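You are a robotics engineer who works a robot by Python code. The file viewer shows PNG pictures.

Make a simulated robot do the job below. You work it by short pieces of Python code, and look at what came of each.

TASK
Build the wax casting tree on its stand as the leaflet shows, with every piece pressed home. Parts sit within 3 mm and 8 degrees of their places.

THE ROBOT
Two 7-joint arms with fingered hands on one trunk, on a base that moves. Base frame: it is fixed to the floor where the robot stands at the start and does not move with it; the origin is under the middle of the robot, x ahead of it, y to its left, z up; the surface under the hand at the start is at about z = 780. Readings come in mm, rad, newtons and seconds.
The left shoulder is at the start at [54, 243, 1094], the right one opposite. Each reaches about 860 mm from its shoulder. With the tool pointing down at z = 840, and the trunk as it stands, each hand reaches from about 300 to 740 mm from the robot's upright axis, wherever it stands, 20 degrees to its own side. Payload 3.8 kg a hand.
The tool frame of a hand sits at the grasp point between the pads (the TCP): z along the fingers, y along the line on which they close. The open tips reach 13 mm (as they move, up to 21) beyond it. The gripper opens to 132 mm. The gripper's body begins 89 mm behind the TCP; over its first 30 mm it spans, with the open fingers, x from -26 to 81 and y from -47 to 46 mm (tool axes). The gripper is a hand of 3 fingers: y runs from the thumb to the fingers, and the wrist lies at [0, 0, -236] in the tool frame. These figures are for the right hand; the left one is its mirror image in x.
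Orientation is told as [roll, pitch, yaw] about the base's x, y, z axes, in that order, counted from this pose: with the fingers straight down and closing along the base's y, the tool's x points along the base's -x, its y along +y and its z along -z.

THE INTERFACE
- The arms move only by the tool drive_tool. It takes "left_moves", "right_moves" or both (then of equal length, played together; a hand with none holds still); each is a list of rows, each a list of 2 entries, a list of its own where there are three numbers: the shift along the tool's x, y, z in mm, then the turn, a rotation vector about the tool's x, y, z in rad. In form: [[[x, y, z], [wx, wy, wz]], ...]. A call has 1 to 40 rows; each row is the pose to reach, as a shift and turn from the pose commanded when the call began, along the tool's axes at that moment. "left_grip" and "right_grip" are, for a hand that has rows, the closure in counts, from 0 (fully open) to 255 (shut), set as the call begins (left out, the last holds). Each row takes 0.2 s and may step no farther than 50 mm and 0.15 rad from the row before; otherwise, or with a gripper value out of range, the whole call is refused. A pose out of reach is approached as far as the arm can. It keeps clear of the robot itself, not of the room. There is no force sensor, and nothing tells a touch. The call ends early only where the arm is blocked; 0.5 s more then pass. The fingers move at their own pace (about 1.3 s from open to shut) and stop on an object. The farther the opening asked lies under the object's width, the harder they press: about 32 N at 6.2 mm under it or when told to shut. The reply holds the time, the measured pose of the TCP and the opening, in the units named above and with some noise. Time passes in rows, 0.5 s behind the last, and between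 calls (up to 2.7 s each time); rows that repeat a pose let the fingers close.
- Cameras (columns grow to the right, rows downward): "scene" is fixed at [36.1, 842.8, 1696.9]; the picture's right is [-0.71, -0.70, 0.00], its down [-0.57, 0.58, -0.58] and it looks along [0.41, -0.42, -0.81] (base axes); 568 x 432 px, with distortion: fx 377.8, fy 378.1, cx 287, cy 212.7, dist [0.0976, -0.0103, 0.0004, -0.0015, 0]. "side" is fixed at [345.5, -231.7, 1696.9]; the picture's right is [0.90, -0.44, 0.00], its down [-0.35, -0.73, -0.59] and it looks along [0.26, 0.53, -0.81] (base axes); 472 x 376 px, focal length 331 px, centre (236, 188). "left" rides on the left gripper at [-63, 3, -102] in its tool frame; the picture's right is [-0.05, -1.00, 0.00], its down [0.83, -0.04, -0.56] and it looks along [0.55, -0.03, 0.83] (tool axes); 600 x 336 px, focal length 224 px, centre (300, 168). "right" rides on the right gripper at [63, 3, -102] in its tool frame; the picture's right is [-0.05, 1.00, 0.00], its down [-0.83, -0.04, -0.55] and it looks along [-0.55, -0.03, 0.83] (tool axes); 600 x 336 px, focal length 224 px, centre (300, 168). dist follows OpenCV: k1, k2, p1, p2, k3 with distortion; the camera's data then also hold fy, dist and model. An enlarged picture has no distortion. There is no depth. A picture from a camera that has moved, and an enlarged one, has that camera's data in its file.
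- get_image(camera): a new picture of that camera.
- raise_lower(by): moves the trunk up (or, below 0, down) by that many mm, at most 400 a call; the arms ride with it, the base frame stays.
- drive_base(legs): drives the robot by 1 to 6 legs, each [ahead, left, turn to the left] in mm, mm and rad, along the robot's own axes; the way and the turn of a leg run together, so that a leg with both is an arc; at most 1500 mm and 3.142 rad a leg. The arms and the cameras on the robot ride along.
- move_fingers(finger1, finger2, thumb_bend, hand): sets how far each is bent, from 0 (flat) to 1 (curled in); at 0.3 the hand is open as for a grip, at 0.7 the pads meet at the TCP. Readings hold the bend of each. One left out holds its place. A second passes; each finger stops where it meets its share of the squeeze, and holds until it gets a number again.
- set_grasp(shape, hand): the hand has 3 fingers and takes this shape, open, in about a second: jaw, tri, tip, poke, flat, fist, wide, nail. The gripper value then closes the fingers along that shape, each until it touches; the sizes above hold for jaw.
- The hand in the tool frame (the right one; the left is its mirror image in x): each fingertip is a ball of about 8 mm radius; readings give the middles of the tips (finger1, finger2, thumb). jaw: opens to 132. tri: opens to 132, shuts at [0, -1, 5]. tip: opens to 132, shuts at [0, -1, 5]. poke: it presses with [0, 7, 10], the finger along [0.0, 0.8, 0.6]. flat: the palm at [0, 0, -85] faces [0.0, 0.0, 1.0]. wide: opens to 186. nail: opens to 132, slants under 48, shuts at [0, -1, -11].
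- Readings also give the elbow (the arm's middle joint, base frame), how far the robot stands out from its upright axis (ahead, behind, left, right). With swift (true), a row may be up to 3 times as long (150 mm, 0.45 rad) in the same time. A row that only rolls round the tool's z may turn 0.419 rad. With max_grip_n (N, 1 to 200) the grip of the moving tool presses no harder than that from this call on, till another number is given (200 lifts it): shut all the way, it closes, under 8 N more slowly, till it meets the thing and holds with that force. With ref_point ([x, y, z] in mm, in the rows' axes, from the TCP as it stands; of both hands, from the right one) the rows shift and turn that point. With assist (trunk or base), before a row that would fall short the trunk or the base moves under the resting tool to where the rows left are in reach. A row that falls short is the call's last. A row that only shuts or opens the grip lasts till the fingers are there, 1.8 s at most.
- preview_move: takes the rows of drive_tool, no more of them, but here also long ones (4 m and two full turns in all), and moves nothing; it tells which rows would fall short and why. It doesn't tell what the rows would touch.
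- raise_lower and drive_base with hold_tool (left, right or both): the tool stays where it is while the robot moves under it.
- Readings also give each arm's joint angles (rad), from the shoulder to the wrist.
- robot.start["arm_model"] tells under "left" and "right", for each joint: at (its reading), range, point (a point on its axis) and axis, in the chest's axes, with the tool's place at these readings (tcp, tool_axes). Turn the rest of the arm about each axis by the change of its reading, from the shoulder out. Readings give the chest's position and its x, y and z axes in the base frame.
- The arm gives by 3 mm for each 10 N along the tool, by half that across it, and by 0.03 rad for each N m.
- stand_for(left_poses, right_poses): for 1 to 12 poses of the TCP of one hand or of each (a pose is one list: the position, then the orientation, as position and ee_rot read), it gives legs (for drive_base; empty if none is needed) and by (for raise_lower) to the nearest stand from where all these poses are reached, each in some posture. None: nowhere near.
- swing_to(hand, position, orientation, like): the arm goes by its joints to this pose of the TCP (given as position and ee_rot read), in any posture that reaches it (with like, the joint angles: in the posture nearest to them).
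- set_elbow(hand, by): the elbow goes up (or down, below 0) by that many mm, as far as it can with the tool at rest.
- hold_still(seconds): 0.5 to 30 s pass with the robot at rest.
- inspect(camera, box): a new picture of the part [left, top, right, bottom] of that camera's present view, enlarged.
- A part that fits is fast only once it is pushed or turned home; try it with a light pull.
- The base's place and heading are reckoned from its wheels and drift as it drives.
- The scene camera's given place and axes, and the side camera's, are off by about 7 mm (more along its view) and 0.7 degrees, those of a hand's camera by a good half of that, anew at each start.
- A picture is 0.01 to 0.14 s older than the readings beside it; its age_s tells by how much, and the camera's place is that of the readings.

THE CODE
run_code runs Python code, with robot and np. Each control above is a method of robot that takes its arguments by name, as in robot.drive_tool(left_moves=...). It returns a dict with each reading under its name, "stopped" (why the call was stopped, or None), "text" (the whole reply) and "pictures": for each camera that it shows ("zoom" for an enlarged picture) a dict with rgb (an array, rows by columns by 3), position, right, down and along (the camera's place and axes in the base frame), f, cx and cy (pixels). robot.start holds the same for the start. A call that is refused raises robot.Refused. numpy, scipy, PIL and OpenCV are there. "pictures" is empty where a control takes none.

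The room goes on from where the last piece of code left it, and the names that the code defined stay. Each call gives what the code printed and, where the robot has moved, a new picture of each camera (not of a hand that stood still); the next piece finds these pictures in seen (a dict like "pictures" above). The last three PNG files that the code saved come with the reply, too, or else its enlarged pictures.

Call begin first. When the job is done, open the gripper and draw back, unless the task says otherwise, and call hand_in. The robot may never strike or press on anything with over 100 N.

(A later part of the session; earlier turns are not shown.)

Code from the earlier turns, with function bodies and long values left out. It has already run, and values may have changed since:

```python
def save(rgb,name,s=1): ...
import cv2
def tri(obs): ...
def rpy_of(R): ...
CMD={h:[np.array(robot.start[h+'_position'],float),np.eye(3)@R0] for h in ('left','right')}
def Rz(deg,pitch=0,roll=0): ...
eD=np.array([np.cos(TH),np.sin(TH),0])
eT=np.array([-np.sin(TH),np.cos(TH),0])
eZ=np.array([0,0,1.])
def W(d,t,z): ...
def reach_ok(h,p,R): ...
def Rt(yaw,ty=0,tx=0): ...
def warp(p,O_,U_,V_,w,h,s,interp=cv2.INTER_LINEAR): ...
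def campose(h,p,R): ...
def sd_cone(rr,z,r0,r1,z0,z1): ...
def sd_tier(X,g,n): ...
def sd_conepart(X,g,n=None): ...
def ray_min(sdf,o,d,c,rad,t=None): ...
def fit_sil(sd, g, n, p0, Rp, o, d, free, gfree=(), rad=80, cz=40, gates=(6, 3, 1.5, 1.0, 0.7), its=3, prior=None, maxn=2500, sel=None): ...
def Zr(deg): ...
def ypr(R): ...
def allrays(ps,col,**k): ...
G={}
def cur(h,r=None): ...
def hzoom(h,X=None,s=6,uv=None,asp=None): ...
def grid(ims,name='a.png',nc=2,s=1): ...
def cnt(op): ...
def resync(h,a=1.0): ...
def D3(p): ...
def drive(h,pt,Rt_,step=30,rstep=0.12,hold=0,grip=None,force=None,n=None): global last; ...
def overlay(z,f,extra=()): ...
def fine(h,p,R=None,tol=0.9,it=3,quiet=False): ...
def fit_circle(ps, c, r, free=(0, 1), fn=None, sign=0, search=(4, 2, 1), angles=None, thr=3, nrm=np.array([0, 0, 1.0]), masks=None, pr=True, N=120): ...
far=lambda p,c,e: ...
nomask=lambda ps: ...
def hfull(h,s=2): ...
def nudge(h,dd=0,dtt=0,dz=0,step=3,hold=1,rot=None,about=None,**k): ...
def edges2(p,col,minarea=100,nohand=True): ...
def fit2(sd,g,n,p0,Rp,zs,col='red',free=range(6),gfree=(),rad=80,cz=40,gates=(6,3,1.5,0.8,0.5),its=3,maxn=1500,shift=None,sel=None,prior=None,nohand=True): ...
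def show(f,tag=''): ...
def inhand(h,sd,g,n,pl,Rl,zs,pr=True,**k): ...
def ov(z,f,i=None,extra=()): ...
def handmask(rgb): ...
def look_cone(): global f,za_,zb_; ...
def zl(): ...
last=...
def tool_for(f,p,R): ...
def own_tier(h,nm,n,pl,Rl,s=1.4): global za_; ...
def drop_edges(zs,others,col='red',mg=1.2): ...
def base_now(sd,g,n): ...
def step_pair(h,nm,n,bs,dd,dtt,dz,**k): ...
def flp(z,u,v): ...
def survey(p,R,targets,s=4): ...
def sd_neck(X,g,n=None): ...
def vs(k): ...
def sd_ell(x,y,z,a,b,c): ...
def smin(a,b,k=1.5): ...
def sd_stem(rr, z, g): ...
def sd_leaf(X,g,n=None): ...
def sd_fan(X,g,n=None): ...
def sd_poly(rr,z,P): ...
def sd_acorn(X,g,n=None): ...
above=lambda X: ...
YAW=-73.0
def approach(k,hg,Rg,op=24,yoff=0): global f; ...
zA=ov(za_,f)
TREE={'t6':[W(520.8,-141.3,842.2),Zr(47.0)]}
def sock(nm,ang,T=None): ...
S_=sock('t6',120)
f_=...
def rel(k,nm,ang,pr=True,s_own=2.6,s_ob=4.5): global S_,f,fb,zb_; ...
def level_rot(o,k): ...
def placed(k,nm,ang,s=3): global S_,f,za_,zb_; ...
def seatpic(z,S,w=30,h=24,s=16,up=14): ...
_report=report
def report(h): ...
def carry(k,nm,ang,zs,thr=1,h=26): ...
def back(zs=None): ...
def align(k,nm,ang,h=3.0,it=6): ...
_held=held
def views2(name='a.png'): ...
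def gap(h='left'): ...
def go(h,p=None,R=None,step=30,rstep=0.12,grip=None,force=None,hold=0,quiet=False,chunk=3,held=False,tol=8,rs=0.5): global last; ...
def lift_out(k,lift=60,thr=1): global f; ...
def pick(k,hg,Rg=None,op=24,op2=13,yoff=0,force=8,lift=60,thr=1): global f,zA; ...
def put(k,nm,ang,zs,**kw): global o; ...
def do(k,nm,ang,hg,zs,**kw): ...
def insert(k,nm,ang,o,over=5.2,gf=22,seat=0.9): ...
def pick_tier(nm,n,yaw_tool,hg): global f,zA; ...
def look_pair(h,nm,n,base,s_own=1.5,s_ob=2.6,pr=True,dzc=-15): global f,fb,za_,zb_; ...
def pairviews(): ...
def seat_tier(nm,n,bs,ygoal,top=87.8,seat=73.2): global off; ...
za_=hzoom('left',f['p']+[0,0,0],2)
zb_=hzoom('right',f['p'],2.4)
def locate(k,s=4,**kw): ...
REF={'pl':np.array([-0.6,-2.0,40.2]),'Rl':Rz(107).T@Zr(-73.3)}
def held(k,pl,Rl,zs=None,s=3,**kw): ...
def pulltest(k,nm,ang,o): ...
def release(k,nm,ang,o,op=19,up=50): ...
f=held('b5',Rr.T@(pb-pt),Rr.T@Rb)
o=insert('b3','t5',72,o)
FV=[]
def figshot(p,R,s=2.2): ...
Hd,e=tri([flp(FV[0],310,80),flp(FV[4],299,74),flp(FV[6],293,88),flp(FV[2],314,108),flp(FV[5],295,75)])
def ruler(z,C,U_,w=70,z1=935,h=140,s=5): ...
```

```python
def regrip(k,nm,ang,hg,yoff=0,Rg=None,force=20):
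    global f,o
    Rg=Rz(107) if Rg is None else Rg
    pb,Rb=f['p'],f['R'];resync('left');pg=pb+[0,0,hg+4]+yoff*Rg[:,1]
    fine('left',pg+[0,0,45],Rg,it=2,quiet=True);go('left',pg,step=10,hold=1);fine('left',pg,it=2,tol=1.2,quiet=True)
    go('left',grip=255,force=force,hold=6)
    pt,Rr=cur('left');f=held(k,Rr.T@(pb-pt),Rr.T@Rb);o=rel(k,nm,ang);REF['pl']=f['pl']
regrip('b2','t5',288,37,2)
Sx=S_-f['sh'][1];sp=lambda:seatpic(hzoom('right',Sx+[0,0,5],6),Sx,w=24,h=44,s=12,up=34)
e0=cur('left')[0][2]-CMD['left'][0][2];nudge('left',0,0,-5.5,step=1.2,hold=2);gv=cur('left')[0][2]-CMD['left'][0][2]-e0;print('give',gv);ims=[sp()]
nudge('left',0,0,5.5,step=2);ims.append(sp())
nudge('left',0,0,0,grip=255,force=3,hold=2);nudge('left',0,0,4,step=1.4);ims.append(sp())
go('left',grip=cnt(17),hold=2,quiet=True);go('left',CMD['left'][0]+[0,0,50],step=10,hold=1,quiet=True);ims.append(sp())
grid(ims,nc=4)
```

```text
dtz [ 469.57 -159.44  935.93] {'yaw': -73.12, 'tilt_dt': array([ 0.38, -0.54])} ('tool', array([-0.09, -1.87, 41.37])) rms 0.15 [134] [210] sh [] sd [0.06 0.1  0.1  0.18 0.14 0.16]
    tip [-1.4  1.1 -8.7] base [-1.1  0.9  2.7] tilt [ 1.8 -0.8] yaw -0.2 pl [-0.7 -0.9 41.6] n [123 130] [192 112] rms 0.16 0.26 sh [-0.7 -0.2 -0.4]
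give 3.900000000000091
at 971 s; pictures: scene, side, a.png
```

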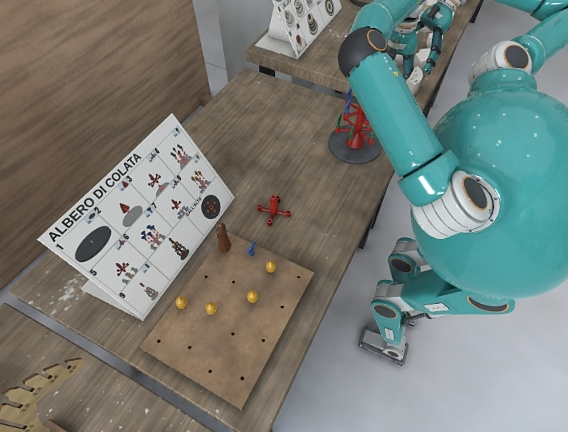

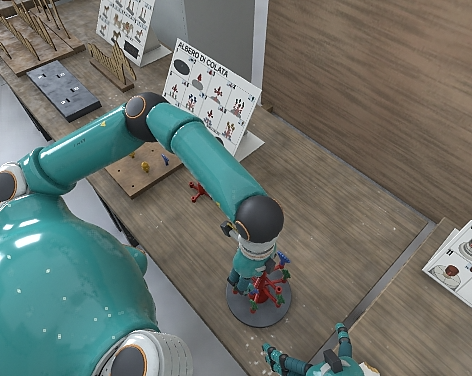

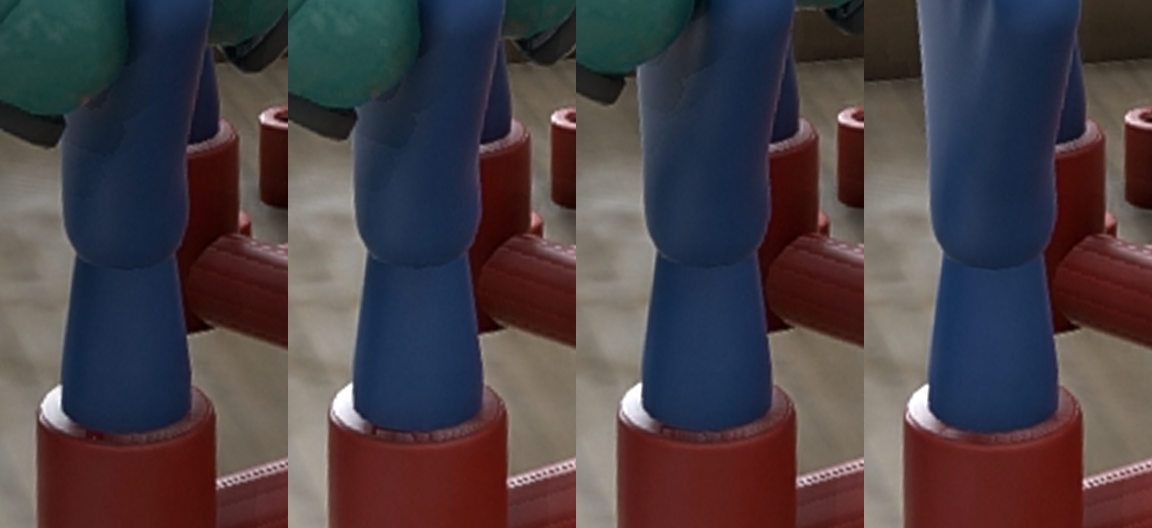

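```python
back(1060)
go('left',W(585,397,960),Rz(107),grip=cnt(17),quiet=True,hold=1)
pt,Rr=cur('left');z=hzoom('right',pt+[0,0,-10],6)
im=warp(z,pt-Rr[:,1]*(-90)+100*eZ,-Rr[:,1],-eZ,190,200,4,cv2.INTER_CUBIC)[0].copy()
for a_ in range(0,190,10): cv2.line(im,(a_*4,0),(a_*4,800),(255,255,0) if a_ in(40,90,140) else (150,150,150),1)
for a_ in range(0,200,20): cv2.line(im,(0,a_*4),(760,a_*4),(255,255,0) if a_==100 else (150,150,150),1)
f=locate('b1',4)
print(D3(pt),last['left_fingertips'],D3(z['position']));save(im,'a.png')
```

```text
b1 dtz [597.62 398.04 802.5 ] {'yaw': -72.88, 'tilt_dt': array([0., 0.])}  rms 0.14 [315] [358] sh [] sd [0.04 0.07 0.18]
   bulge check: as leaflet [315] 0.14 reversed [170] 0.22
[583.45 396.02 959.  ] [[-12.4, 15.7, 5.0], [12.1, 16.1, 5.9], [-0.1, -17.5, 5.3]] [ 405.95 -423.01 1053.3 ]
at 980 s; pictures: scene, left, side, a.png
```

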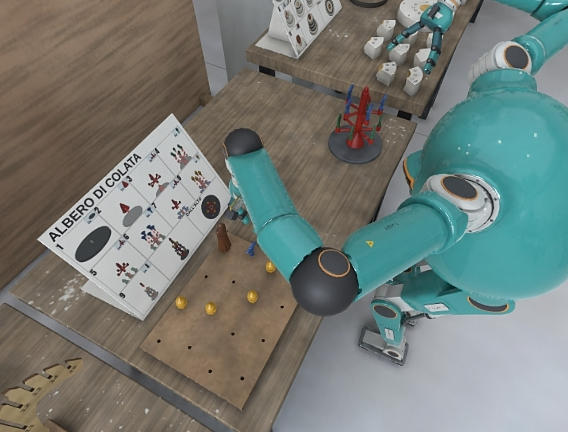

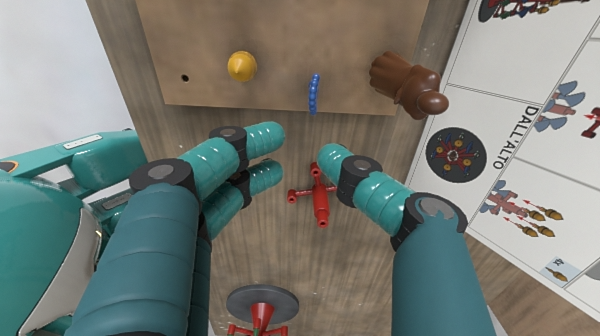

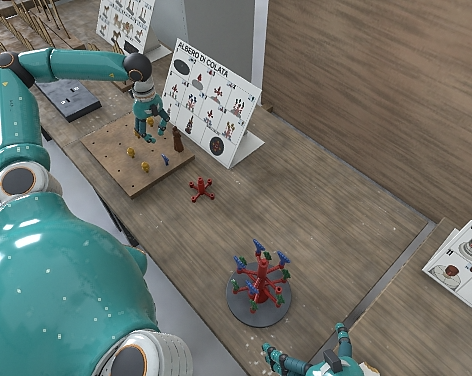

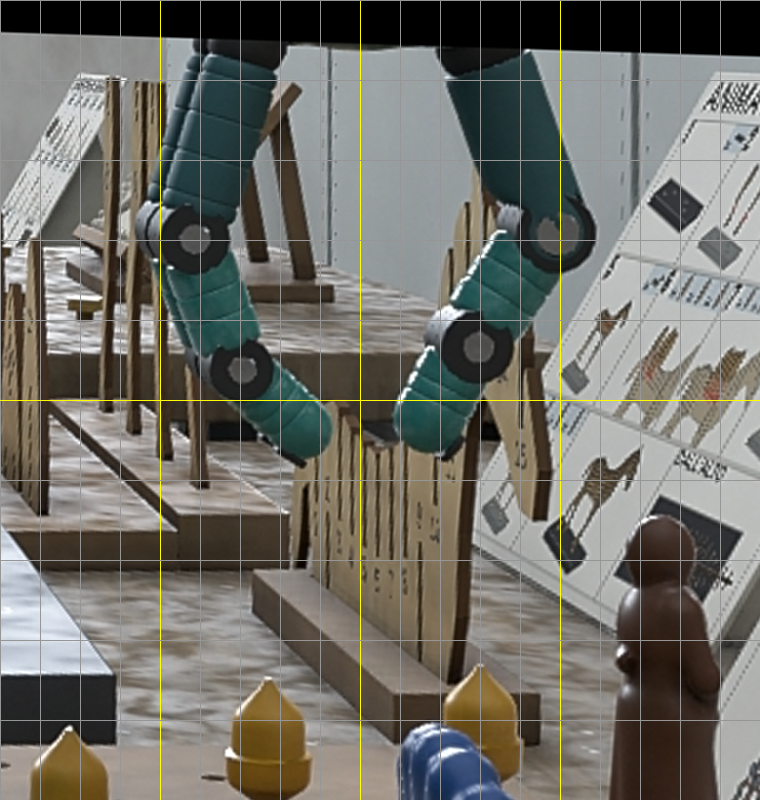

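```python
Rg=Rt(107,0,7);print(D3(Rg[:,2]));pb=f['p'];off=37*eZ-4.5*Rg[:,2]+2*Rz(107)[:,1]-1.0*eT
go('left',pb+off+[0,0,60],Rg,step=15,hold=1);fine('left',pb+off+[0,0,60],Rg,it=2,quiet=True)
ims=[]
def sideview():
    z=hzoom('right',W(625,400,875),6);return warp(z,W(545,400,945),eD,-eZ,150,150,4,cv2.INTER_CUBIC)[0]
go('left',pb+off+[0,0,22],Rg,step=8,hold=1);ims.append(sideview())
f=locate('b1',3.2,p0=pb,gates=(4,2,1,.5));e=D3(f['p']+off-cur('left')[0]);print(e)
nudge('left',e[0]*.8,e[1]*.8,0)
f=locate('b1',3.2,p0=pb,gates=(4,2,1,.5));e=D3(f['p']+off-cur('left')[0]);print(e)
if abs(e[0])<2:
    nudge('left',e[0]*.5,e[1]*.5,e[2],step=4);ims.append(sideview())
    f=locate('b1',3.2,p0=pb,gates=(4,2,1,.5));e=D3(f['p']+off-cur('left')[0]);print(e)
grid(ims+[ov(za_,f)[::-1,::-1]],nc=3,s=.75)
```

```text
[ 0.12  0.   -0.99]
  b1 dtz [598.24 399.12 802.5 ] {'yaw': -72.9, 'tilt_dt': array([0., 0.])}  rms 0.18 [314] [432] sh [] sd [0.04 0.07 0.19]
[  0.4    1.23 -20.03]
  b1 dtz [597.75 397.49 802.5 ] {'yaw': -72.97, 'tilt_dt': array([0., 0.])}  rms 0.18 [308] [431] sh [] sd [0.04 0.07 0.19]
[ -0.16  -0.28 -20.53]
  b1 dtz [599.37 398.05 802.5 ] {'yaw': -73.79, 'tilt_dt': array([0., 0.])}  rms 0.21 [371] [500] sh [] sd [0.04 0.06 0.19]
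[ 1.5  -0.98 -1.93]
at 987 s; pictures: scene, left, side, a.png
```

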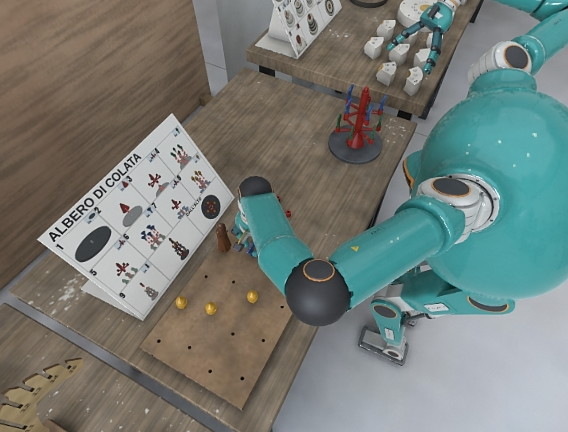

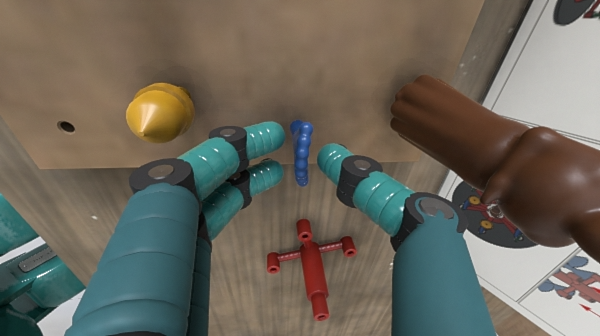

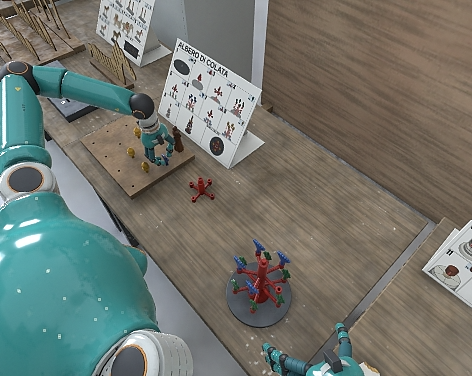

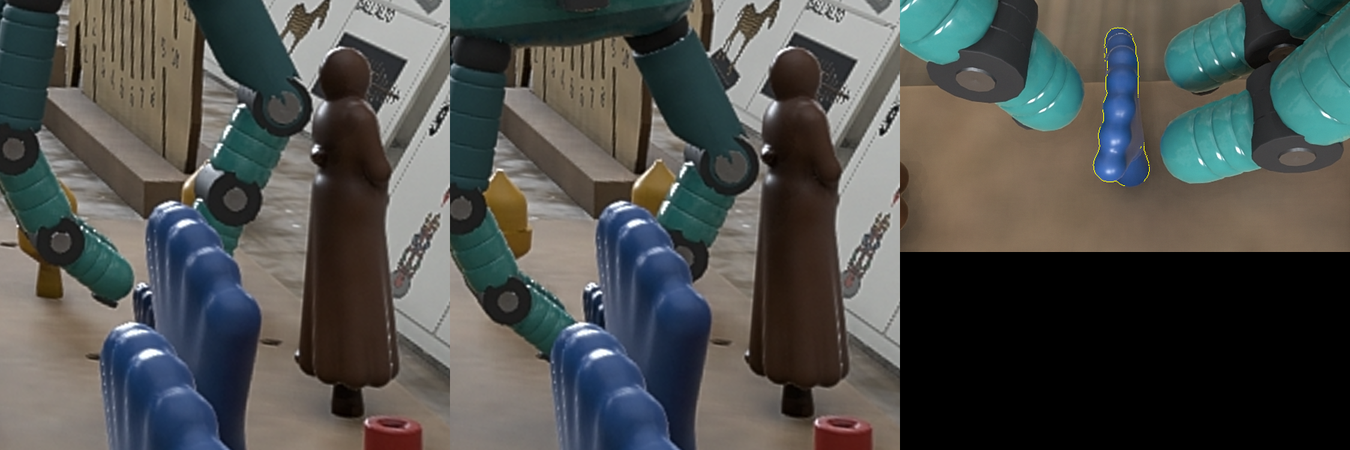

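```python
nudge('left',0.6,-0.3,-1.5);f=locate('b1',3.2,p0=pb,gates=(4,2,1,.5))
r=go('left',grip=255,force=8,hold=6,quiet=True);print(r['left_fingertips'])
lift_out('b1',lift=25)
go('left',CMD['left'][0]-35*eD+40*eZ,step=12,held=1,quiet=True)
pt,Rr=cur('left');f=_held('b1',f['pl'],f['Rl'],prior=[1,.2,.15,.2,3,.3]);REF['pl'],REF['Rl']=f['pl'],f['Rl']
carry('b1','t5',0,1065,h=32);o=rel('b1','t5',0);_report('left');print(rpy_of(cur('left')[1])*57.3)
grid([ov(za_,f,0,[S_])[::-1,::-1],ov(zb_,f,1,[S_-f['sh'][1]])[::-1,::-1]])
```

```text
b1 dtz [597.34 397.71 802.5 ] {'yaw': -73.5, 'tilt_dt': array([0., 0.])}  rms 0.18 [379] [536] sh [] sd [0.04 0.07 0.18]
[[-12.9, 9.8, 5.1], [11.8, 9.9, 4.5], [0.0, -10.5, 3.6]]
   dtz [595.5  395.76 823.68] {'yaw': -73.32, 'tilt_dt': array([-0.42, -0.02])} ('tool', array([-1.12,  2.32, 41.14])) rms 0.2 [189] [272] sh [] sd [0.07 0.08 0.09 0.15 0.17 0.16]
   dtz [563.18 399.2  889.41] {'yaw': -72.97, 'tilt_dt': array([-2.33,  0.55])} ('tool', array([-0.65,  1.25, 41.15])) rms 0.14 [230] [255] sh [] sd [0.07 0.09 0.13 0.14 0.18 0.18]
    tip [-1.6  0.9 22.1] base [-1.6  0.9 33.5] tilt [-0.1  0. ] yaw 0.1 pl [-0.7  0.7 41.3] n [180 274] [261 280] rms 0.14 0.21 sh [ 0.5  0.8 -0.2]
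l t 1006.4 dtz [ 518.1 -197.1 1008.7] err [-2.1  0.9  1.3] mrad [-4.  2.  1.] open 1.6 elb [ 460.   98. 1236.] q [ 2.5  0.  -1.4  1.  -1.2  1.5  1.5]
[ -4.53  -0.11 106.81]
at 1006 s; pictures: scene, left, side, a.png
```

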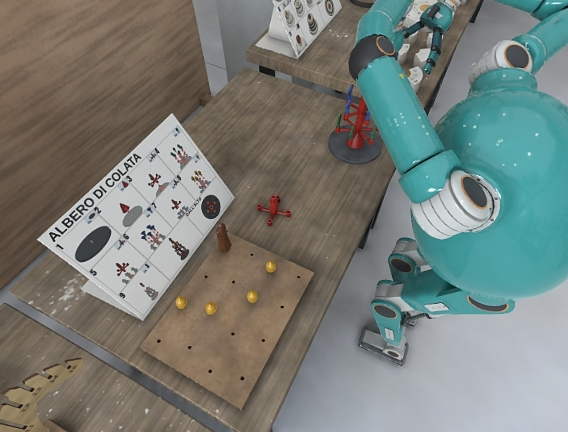

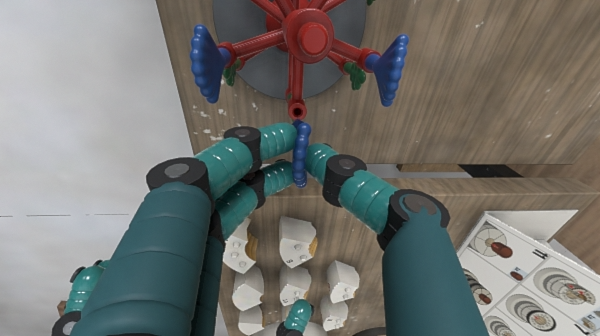

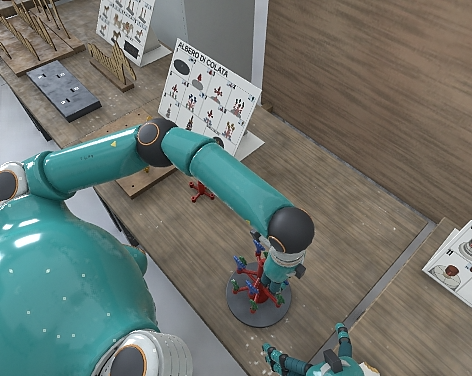

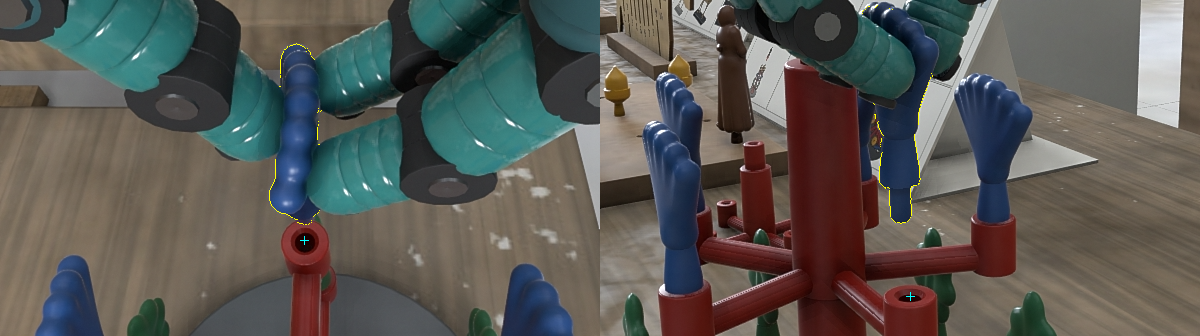

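```python
REF['pl'],REF['Rl']=f['pl'],f['Rl']
o=align('b1','t5',0);o=insert('b1','t5',0,o);release('b1','t5',0,o,op=16);_report('left');views2()
```

```text
tip [-1.5  1.  22. ] base [-1.6  1.  33.4] tilt [-0.2 -0.1] yaw 0.0 pl [-0.7  0.6 41.3] n [165 275] [254 281] rms 0.14 0.22 sh [ 0.5  0.7 -0.2]
    tip [ 1.4 -1.6  3.3] base [ 1.4 -1.6 14.7] tilt [ 0.1 -0.1] yaw 0.2 pl [-0.8  0.8 41.3] n [173 249] [257 245] rms 0.15 0.21 sh [ 1.1  1.  -0.9]
    tip [-0.5 -1.5  3.7] base [-0.4 -1.5 15.1] tilt [ 0.6 -0.2] yaw 0.1 pl [-0.9  1.1 41.2] n [155 249] [271 215] rms 0.16 0.19 sh [ 1.1  1.2 -2.4]
    tip [-0.  -0.5  2.7] base [ 0.1 -0.5 14.1] tilt [0.6 0.3] yaw 0.5 pl [-0.6  1.  41.1] n [167 242] [280 215] rms 0.15 0.2 sh [ 1.2  0.8 -1.1]
    tip [-0.2  0.2 -3.7] base [-0.2  0.2  7.7] tilt [-0.1  0.4] yaw 0.3 pl [-0.6  0.7 41. ] n [157 193] [280 218] rms 0.15 0.2 sh [ 1.5  0.4 -1.9]
    tip [-0.4 -0.2 -8.8] base [-0.2 -0.2  2.6] tilt [ 1.1 -0. ] yaw 0.1 pl [-0.8  1.3 41. ] n [157 181] [288 166] rms 0.15 0.21 sh [ 0.6  0.7 -0.9]
    tip [-0.6 -0.3 -9.6] base [-0.4 -0.3  1.8] tilt [ 0.8 -0. ] yaw -0.1 pl [-0.4  1.1 40.7] n [154 176] [329 190] rms 0.15 0.2 sh [ 0.9  0.2 -1.8]
    give 5.8 mm
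    pull: slid in fingers 1.0 rose 0.3
    pull: slid in fingers 3.8 rose -0.0
  PLACED b1 t5 0 off [0.1 0.2 1.7] {'yaw': -72.48, 'tilt_dt': array([ 0.28, -0.3 ])} [288 253] tier [ 521.6 -141.5  916.8]
l t 1020.2 dtz [ 521.1 -197.7 1032.2] err [ 0.2 -1.   1.8] mrad [ 2.  4. -0.] open 15.4 elb [ 451.   92. 1245.] q [ 2.5  0.  -1.4  1.  -1.2  1.6  1.5]
at 1020 s; pictures: scene, left, side, a.png
```

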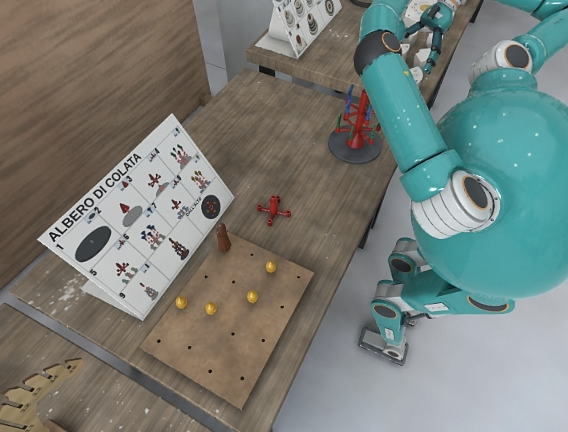

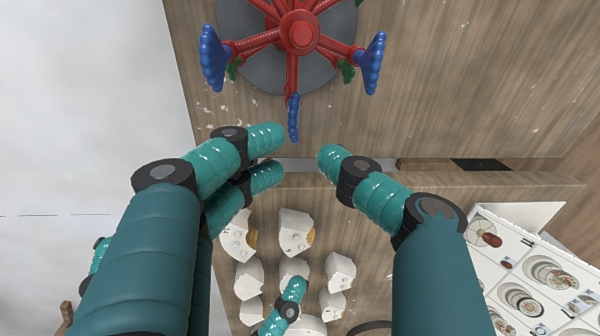

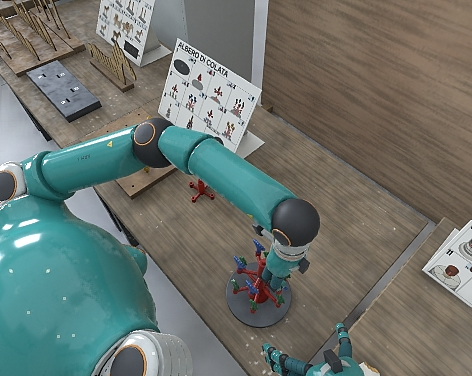

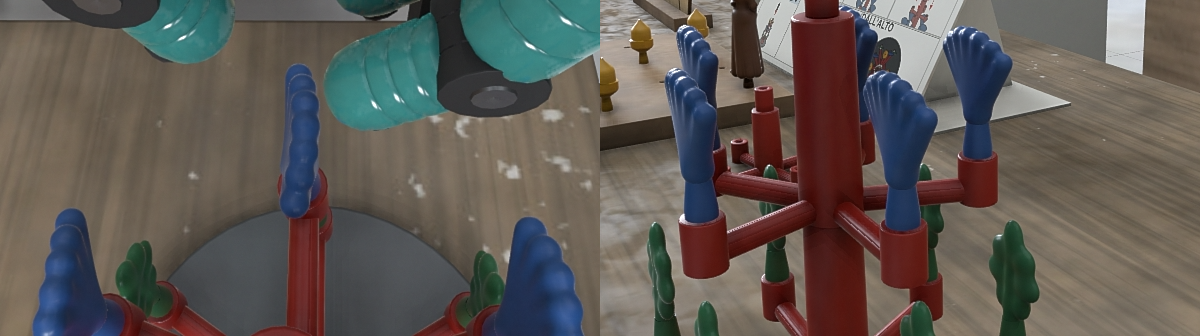

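```python
go('left',CMD['left'][0]+[0,0,35],quiet=True);go('left',W(560,100,1060),quiet=True)
ims=[]
for nm,a_ in (('t5',0),('t5',72),('t5',288),('t6',0),('t6',300),('t6',60)):
    S0=sock(nm,a_);ims.append(seatpic(hzoom('right',S0+[0,0,3],6),S0,w=24,h=24,s=16,up=13))
grid(ims,nc=3)
```

```text
at 1025 s; pictures: scene, left, side, a.png
```

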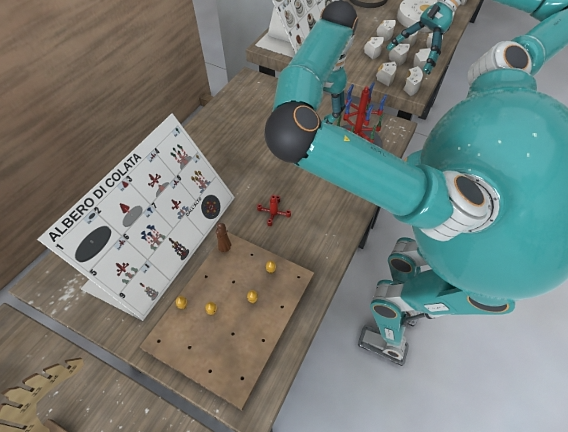

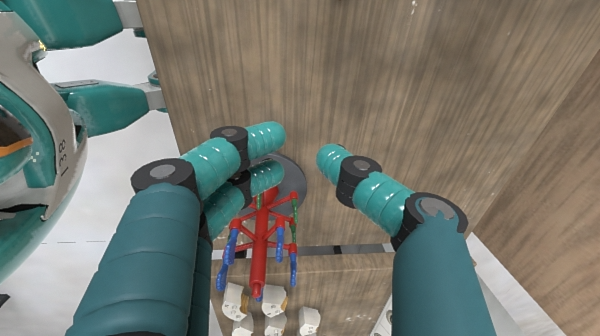

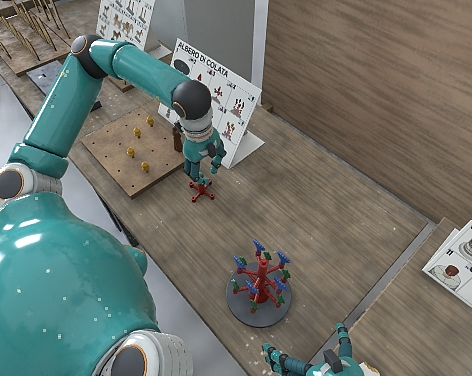

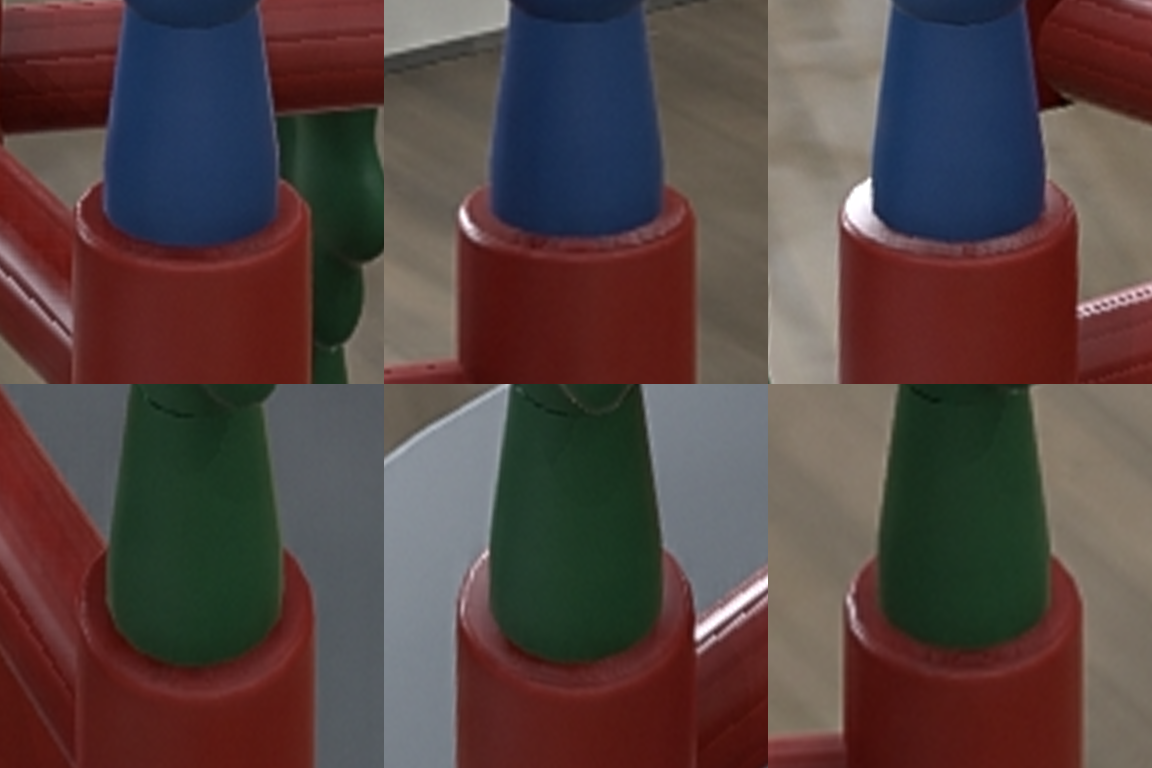

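```python
print(reach_ok('right',W(458,-315,1085),Rt(82,-42)))
go('right',W(458,-315,1085),Rt(82,-42),chunk=1,hold=1);_report('right')
pick_tier('t4',4,120.5,42)
go('left',*tool_for(f,W(600,200,900),Zr(25)),step=15,held=10,quiet=True)
go('left',*tool_for(f,W(560,40,1030),Zr(17)),step=15,held=10,quiet=True)
go('left',*tool_for(f,TREE['t5'][0]+[0,0,112],Zr(17)),step=15,held=10,quiet=True)
go('left',*tool_for(f,TREE['t5'][0]+[0,0,100],Zr(17)),step=6,held=10,hold=1,quiet=True);_report('left')
f,fb=look_pair('left','t4',4,(sd_tier,G['t5'],5,*TREE['t5']))
print('offset',D3(f['p']-fb['p']));pairviews()
```

```text
True
r t 1026.9 dtz [ 457.3 -315.2 1085.7] err [-0.7 -0.2  0.7] mrad [ 5. -3. -1.] open 131.7 elb [ 116. -489. 1143.] q [ 2.4  2.5 -1.6  2.1  2.4 -1.5 -2.4]
   dtz [622.83 234.92 780.  ] {'yaw': 30.48, 'tilt_dt': array([0., 0.])}  rms 0.28 [691] [799] sh [] sd [0.03 0.03 0.05]
  e [-1.04  0.71  0.23]
  e [-1.06  0.72  0.13]
  e [ 0.71 -0.11 -0.55]
[[-12.0, 14.3, 4.8], [11.8, 14.2, 6.1], [-0.2, -16.7, 4.2]]
   dtz [623.48 237.3  792.99] {'yaw': 30.31, 'tilt_dt': array([-0.42, -2.24])} ('tool', array([-1.47,  0.42, 47.31])) rms 0.15 [564] [772] sh [] sd [0.07 0.1  0.16 0.13 0.09 0.06]
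l t 1053.8 dtz [ 523.2 -143.5 1064.1] err [ 0.3 -1.8  0.3] mrad [-1. -1.  1.] open 14.0 elb [ 478.  162. 1267.] q [ 2.5  0.2 -1.4  1.2 -1.1  1.6  1.5]
   dtz [ 522.34 -144.41 1015.94] {'yaw': 13.14, 'tilt_dt': array([-1.22,  0.23])} ('tool', array([-0.94, -0.17, 48.17])) rms 0.17 [447 518] [887 714] sh [[0.5, -0.3, 1.1]] sd [0.05 0.1  0.15 0.1  0.04 0.05]
  below dtz [ 521.48 -141.87  917.23] {'yaw': 71.5, 'tilt_dt': array([0., 0.])}  rms 0.27 [305 405] [643 800] sh [] sd [0.03 0.04 0.06]
offset [ 0.87 -2.54 98.7 ]
at 1054 s; pictures: scene, right, left, side, a.png
```

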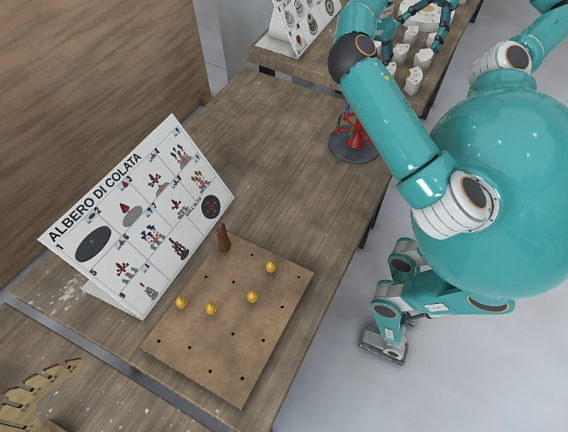

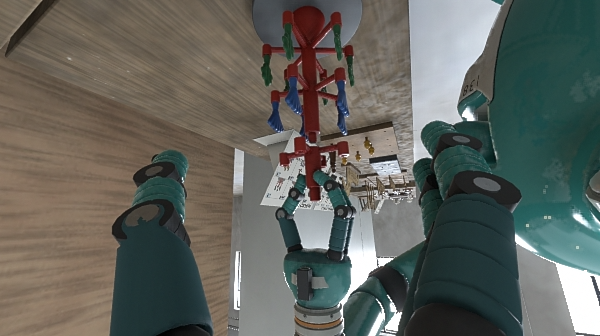

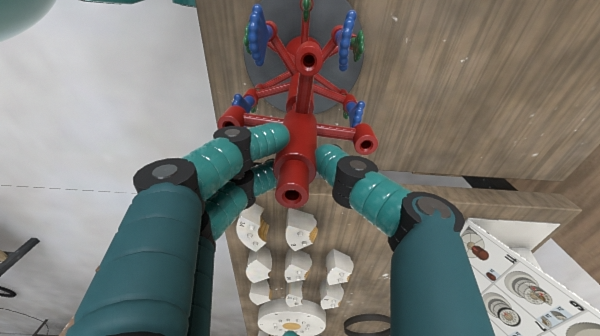

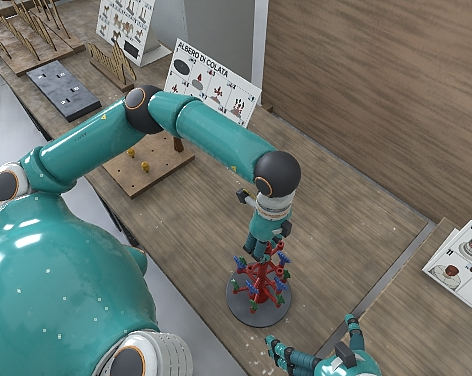

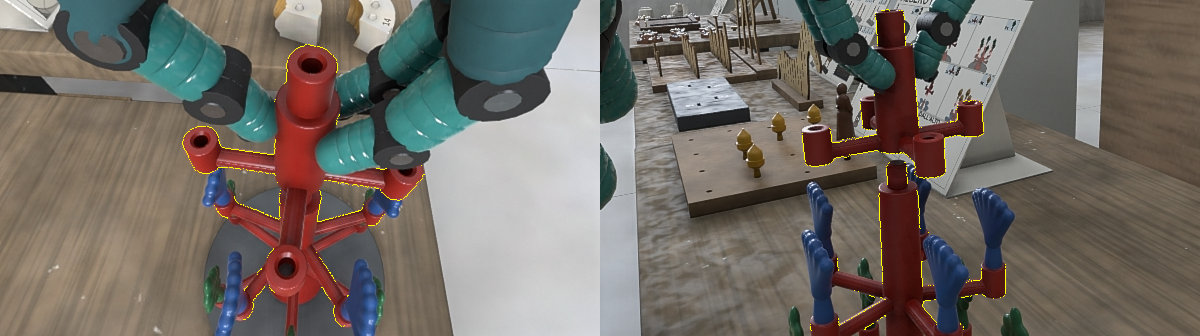

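```python
bs=(sd_tier,G['t5'],5)
seat_tier('t4',4,bs,17.2,seat=74.3);_report('left');views2()
```

```text
offset [ 0.66 -0.76 90.39] {'yaw': 16.74, 'tilt_dt': array([ 0.2 , -0.07])} in tool [-0.97 -0.13 48.18] below [ 522.05 -141.53  916.56] [331 480] [414 492]
    offset [-0.86 -0.43 90.13] {'yaw': 16.71, 'tilt_dt': array([ 0.17, -0.07])} in tool [-0.96 -0.13 48.19] below [ 522.5  -140.92  916.42] [335 469] [422 458]
    offset [-0.09 -0.03 89.89] {'yaw': 16.72, 'tilt_dt': array([ 0.17, -0.08])} in tool [-0.95 -0.15 48.2 ] below [ 521.4  -141.43  916.14] [338 479] [428 463]
    offset [ 0.21 -0.14 83.01] {'yaw': 16.81, 'tilt_dt': array([0.78, 0.7 ])} in tool [-0.41  0.25 48.29] below [ 521.71 -141.    917.08] [346 464] [397 455]
    offset [ 0.11 -0.09 76.33] {'yaw': 16.75, 'tilt_dt': array([0.41, 0.52])} in tool [-0.61 -0.06 48.14] below [ 521.24 -140.73  916.49] [381 473] [390 456]
l t 1058.3 dtz [ 523.5 -139.7 1040.9] err [ 0.3 -1.  -1.3] mrad [-0.  4. -5.] open 14.0 elb [ 488.  163. 1255.] q [ 2.5  0.2 -1.4  1.2 -1.1  1.6  1.6]
at 1058 s; pictures: scene, left, side, a.png
```

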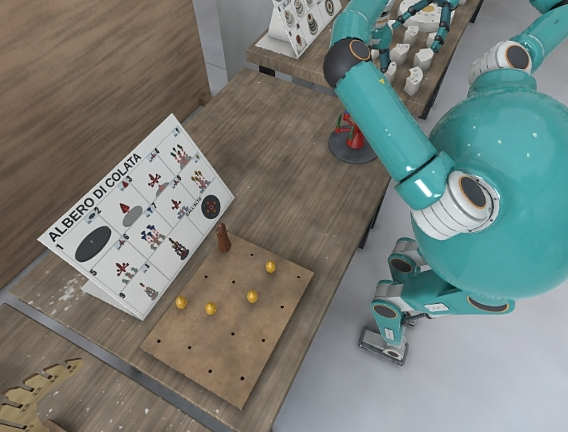

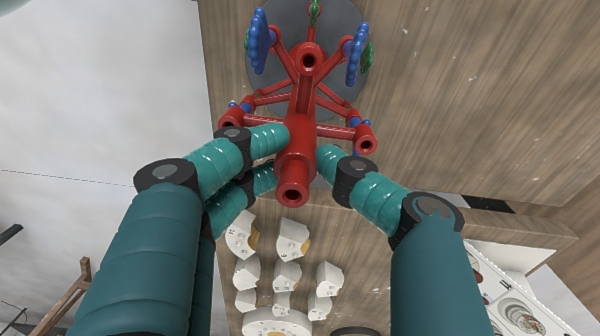

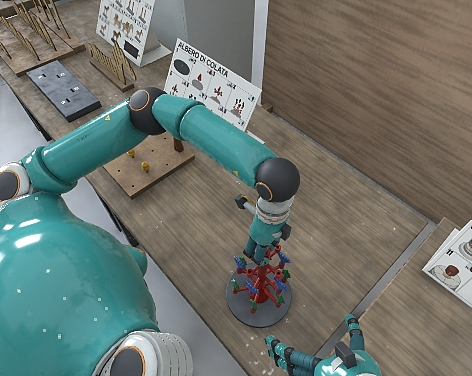

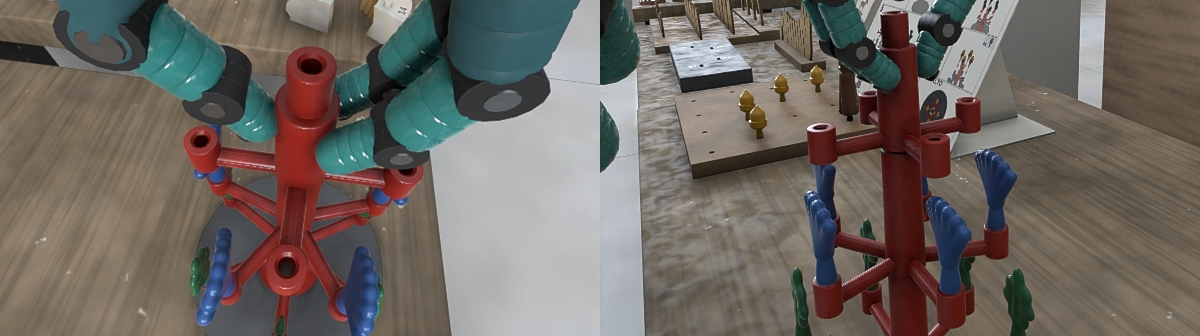

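```python
off=step_pair('left','t4',4,bs,0,0,0,grip=255,force=25,hold=2)
e0=cur('left')[0][2]-CMD['left'][0][2]
off=step_pair('left','t4',4,bs,0,0,74.3-off[2]-2.5,step=1);print('give',cur('left')[0][2]-CMD['left'][0][2]-e0)
off=step_pair('left','t4',4,bs,0,0,-3,step=1);gv=cur('left')[0][2]-CMD['left'][0][2]-e0;print('give',gv)
assert off[2]<74.9
J=f['p']-f['sh'][1];zj1=hzoom('right',J,6)
off=step_pair('left','t4',4,bs,0,0,5,step=2)
off=step_pair('left','t4',4,bs,0,0,0,grip=255,force=4,hold=2)
off=step_pair('left','t4',4,bs,0,0,4.5,step=1.5);zj2=hzoom('right',J,6)
go('left',grip=cnt(45),hold=2,quiet=True)
go('left',CMD['left'][0]+[0,0,55],step=15,quiet=True,hold=1);_report('left')
za_=hzoom('left',f['p']+[0,0,0],2);zb_=hzoom('right',f['p'],2.4)
f=fit2(sd_tier,G['t4'],4,f['p'],f['R'],drop_edges([za_,zb_],[base_now(*bs)]),shift=[0,1]);show(f)
grid([seatpic(zj1,J,44,30,12,15),seatpic(zj2,J,44,30,12,15)])
```

```text
offset [ 0.13 -0.03 76.33] {'yaw': 16.13, 'tilt_dt': array([0.39, 0.27])} in tool [-0.7  -0.24 47.94] below [ 521.27 -140.75  916.48] [374 474] [391 442]
    offset [-0.09  0.12 74.22] {'yaw': 16.05, 'tilt_dt': array([0.22, 0.29])} in tool [-0.68 -0.38 47.5 ] below [ 521.36 -142.13  917.22] [374 430] [381 442]
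give 2.7293059501910193
    offset [-0.03  0.02 74.3 ] {'yaw': 15.98, 'tilt_dt': array([-0.09,  0.14])} in tool [-0.85 -0.51 47.26] below [ 521.36 -142.06  917.37] [381 435] [373 459]
give 5.729305950191019
    offset [-0.   -0.08 74.38] {'yaw': 15.96, 'tilt_dt': array([-0.07,  0.01])} in tool [-0.77 -0.62 47.81] below [ 521.46 -142.16  917.24] [380 426] [382 450]
    offset [ 0.01 -0.19 74.38] {'yaw': 15.95, 'tilt_dt': array([-0.04,  0.04])} in tool [-0.8  -0.71 48.42] below [ 521.43 -141.28  916.82] [368 425] [377 462]
    offset [ 0.05 -0.11 74.42] {'yaw': 15.94, 'tilt_dt': array([-0.02,  0.03])} in tool [-0.85 -0.9  51.78] below [ 522.71 -140.96  916.21] [302 468] [363 462]
l t 1068.2 dtz [ 524.4 -138.3 1097.8] err [ 1.1  0.4 -1.3] mrad [ 1. -3. -1.] open 45.8 elb [ 471.  157. 1282.] q [ 2.6  0.2 -1.3  1.1 -1.   1.7  1.5]
   dtz [ 522.16 -141.08  990.59] {'yaw': 15.98, 'tilt_dt': array([-0.11, -0.01])}  rms 0.17 [480 481] [817 723] sh [[0.7, -0.2, -0.0]] sd [0.04 0.08 0.17 0.09 0.05 0.05]
at 1068 s; pictures: scene, left, side, a.png
```

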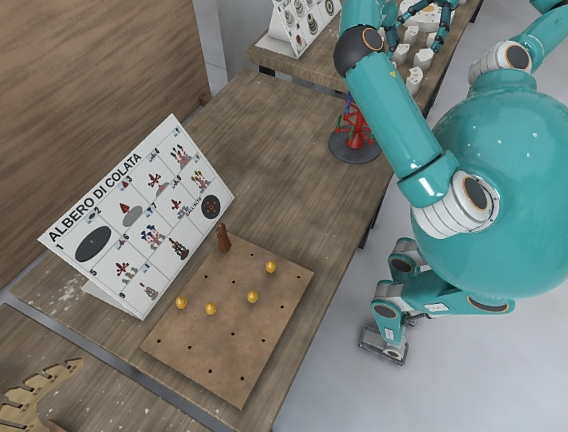

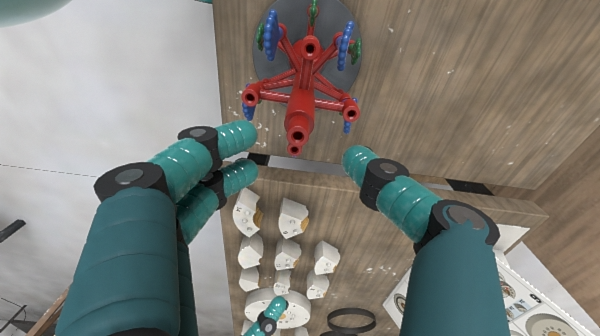

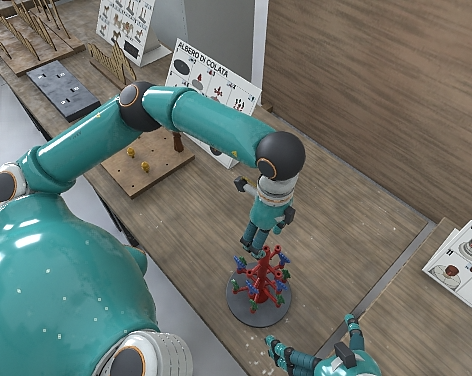

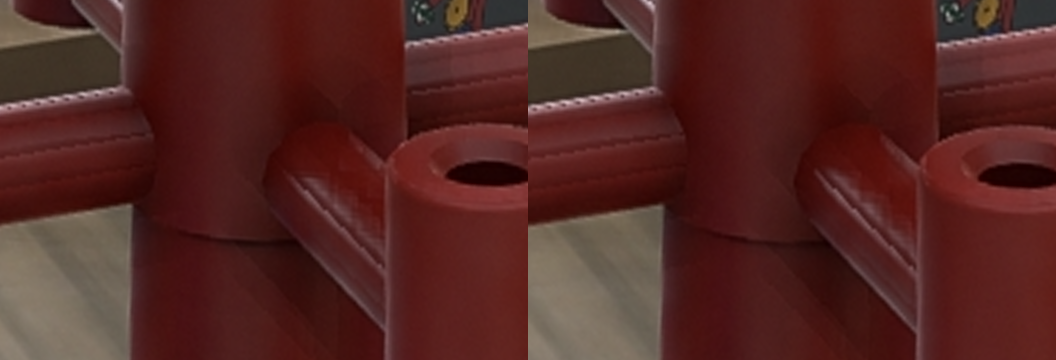

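```python
TREE['t4']=[W(521.6,-141.5,991.0),Zr(16.0)]
go('left',CMD['left'][0]+[0,0,15],quiet=True);back(1110)
print(reach_ok('right',W(425,-290,1085),Rt(62,-44)))
go('right',W(425,-290,1085),Rt(62,-44),chunk=1,hold=1);_report('right')
G['acorn'][7:]=[9,14.5, 12.5,19.5, 12.9,27.3, 11,27.6, 11,37, 9.7,40.4, 3,47.5, 0.8,51]
def pick_acorn(k):
    global f
    pick(k,23.5,op=44,op2=34,yoff=-1.8,force=10,thr=12)
pick_acorn('y1')
f['Rgoal']=np.eye(3)@Zr(YAW)
carry('y1','t4',180,1125,thr=12,h=30)
pt,Rr=cur('left');zb_=hzoom('right',pt+[0,0,-12],4.5);za_=hzoom('left',pt+[0,0,-10],2.6)
f_=inhand('left',sd_acorn,G['acorn'],0,f['pl'],f['Rl'],[za_,zb_],col='yellow',rad=42,cz=18,free=range(5),gates=(3,2,1,.6,.4),prior=[2,2,2,4,4,4])
grid([zA,ov(za_,f_,0)[::-1,::-1],ov(zb_,f_,1)[::-1,::-1]])
```

```text
False
None ['right hand out of reach, approached as far as the arm can: row 1 (row 1: joint 2 at its end (1 is at the shoulder); short by 10.0 mm and 0.087 rad)'] [ 444.63 -306.29 1086.3 ] [2.503, 2.56, -1.599, 2.253, 2.339, -1.452, -2.211]
Traceback (most recent call last):
  File "code97", line 5, in <module>
    go('right',W(425,-290,1085),Rt(62,-44),chunk=1,hold=1);_report('right')
    ~~^^^^^^^^^^^^^^^^^^^^^^^^^^^^^^^^^^^^^^^^^^^^^^^^^^^^
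  File "code69", line 12, in go
    r=drive(h,pt,Rt_,n=k,hold=hold if fin else 0,grip=grip,force=force);grip=force=None
  File "code31", line 14, in drive
    print(r['stopped'],msg,D3(pm),r[h+'_joint angles']);CMD[h]=[pm,Rm];raise RuntimeError('stopped or short')
                                                                       ^^^^^^^^^^^^^^^^^^^^^^^^^^^^^^^^^^^^^^
RuntimeError: stopped or short
at 1078 s; pictures: scene, right, left, side
```

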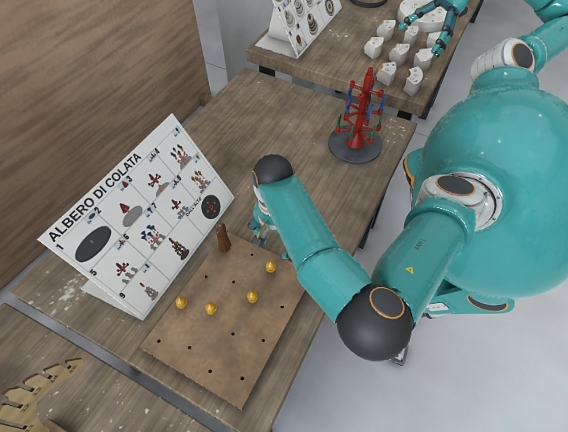

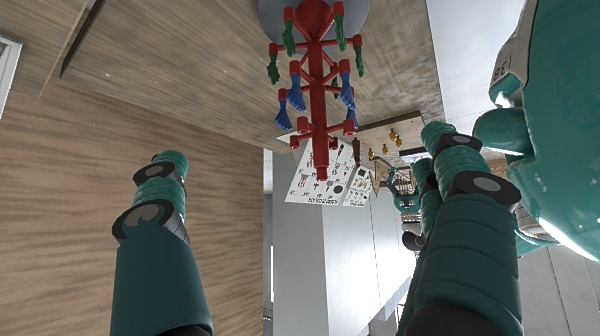

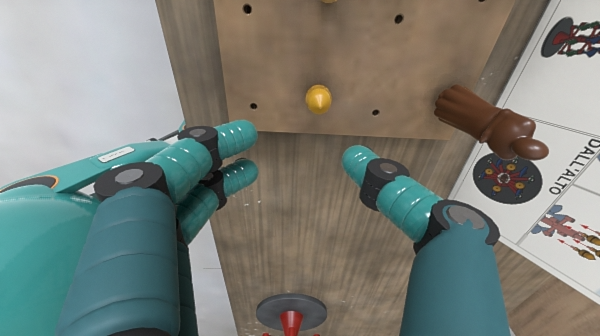

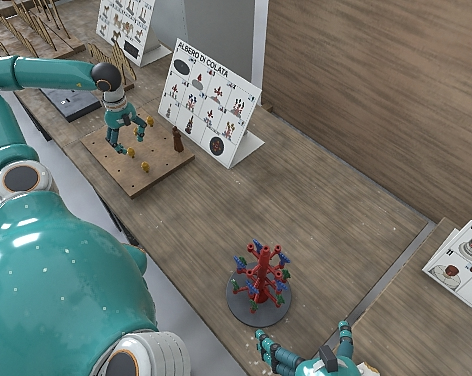

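```python
for cand in [(440,-275,1085,65,-42),(445,-280,1090,65,-38),(440,-275,1100,70,-35),(450,-285,1095,68,-35),(455,-300,1090,75,-38)]:
    p_,R_=W(*cand[:3]),Rt(*cand[3:]);c=D3(campose('right',p_,R_)[0]);ok=reach_ok('right',p_,R_)
    print(cand,ok,c.round(),np.degrees(np.arctan2(521.6-c[0],-141.5-c[1])-np.arctan2(521.6-c[0],-97.5-c[1])).round(1))
    if ok: go('right',p_,R_,chunk=1,hold=1);_report('right');break
G['acorn'][7:]=[9,14.5, 12.5,19.5, 12.9,27.3, 11,27.6, 11,37, 9.7,40.4, 3,47.5, 0.8,51]
def pick_acorn(k):
    global f
    pick(k,23.5,op=44,op2=34,yoff=-1.8,force=10,thr=12)
pick_acorn('y1')
f['Rgoal']=Zr(YAW)
carry('y1','t4',180,1125,thr=12,h=30)
pt,Rr=cur('left');zb_=hzoom('right',pt+[0,0,-12],4.5);za_=hzoom('left',pt+[0,0,-10],2.6)
f_=inhand('left',sd_acorn,G['acorn'],0,f['pl'],f['Rl'],[za_,zb_],col='yellow',rad=42,cz=18,free=range(5),gates=(3,2,1,.6,.4),prior=[2,2,2,4,4,4])
grid([zA,ov(za_,f_,0)[::-1,::-1],ov(zb_,f_,1)[::-1,::-1]])
```

```text
(440, -275, 1085, 65, -42) False [ 359. -363. 1118.] 4.8
(445, -280, 1090, 65, -38) True [ 365. -366. 1131.] 4.6
r t 1079.1 dtz [ 443.7 -280.2 1091.6] err [-1.3 -0.2  1.6] mrad [1. 5. 3.] open 131.7 elb [ 103. -485. 1136.] q [ 2.4  2.5 -1.4  2.4  2.3 -1.4 -1.9]
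  y1 dtz [527.43 418.59 802.5 ] {'yaw': -73.0, 'tilt_dt': array([0., 0.])}  rms 0.07 [440] [454] sh [] sd [0.03 0.04]
  y1 dtz [526.91 418.58 802.5 ] {'yaw': -73.0, 'tilt_dt': array([0., 0.])}  rms 0.13 [410] [732] sh [] sd [0.03 0.05]
  y1 dtz [527.38 416.77 802.5 ] {'yaw': -73.0, 'tilt_dt': array([0., 0.])}  rms 0.1 [401] [707] sh [] sd [0.03 0.05]
  grip 16.4 [[-12.3, 16.1, 5.1], [11.6, 17.1, 6.0], [0.0, -16.1, 3.6]]
   dtz [526.39 416.69 823.48] {'yaw': -73.0, 'tilt_dt': array([-0.37,  0.08])} ('tool', array([ 0.93,  1.73, 29.22])) rms 0.22 [151] [295] sh [] sd [0.07 0.08 0.09 0.17 0.17]
   dtz [ 522.23  -97.92 1035.48] {'yaw': -73.08, 'tilt_dt': array([-1.41, -0.74])} ('tool', array([ 1.14,  1.43, 30.12])) rms 0.15 [153 164] [443 318] sh [[1.4, -1.6, -3.3]] sd [0.11 0.22 0.41 0.26 0.16]
at 1104 s; pictures: scene, right, left, side, a.png
```

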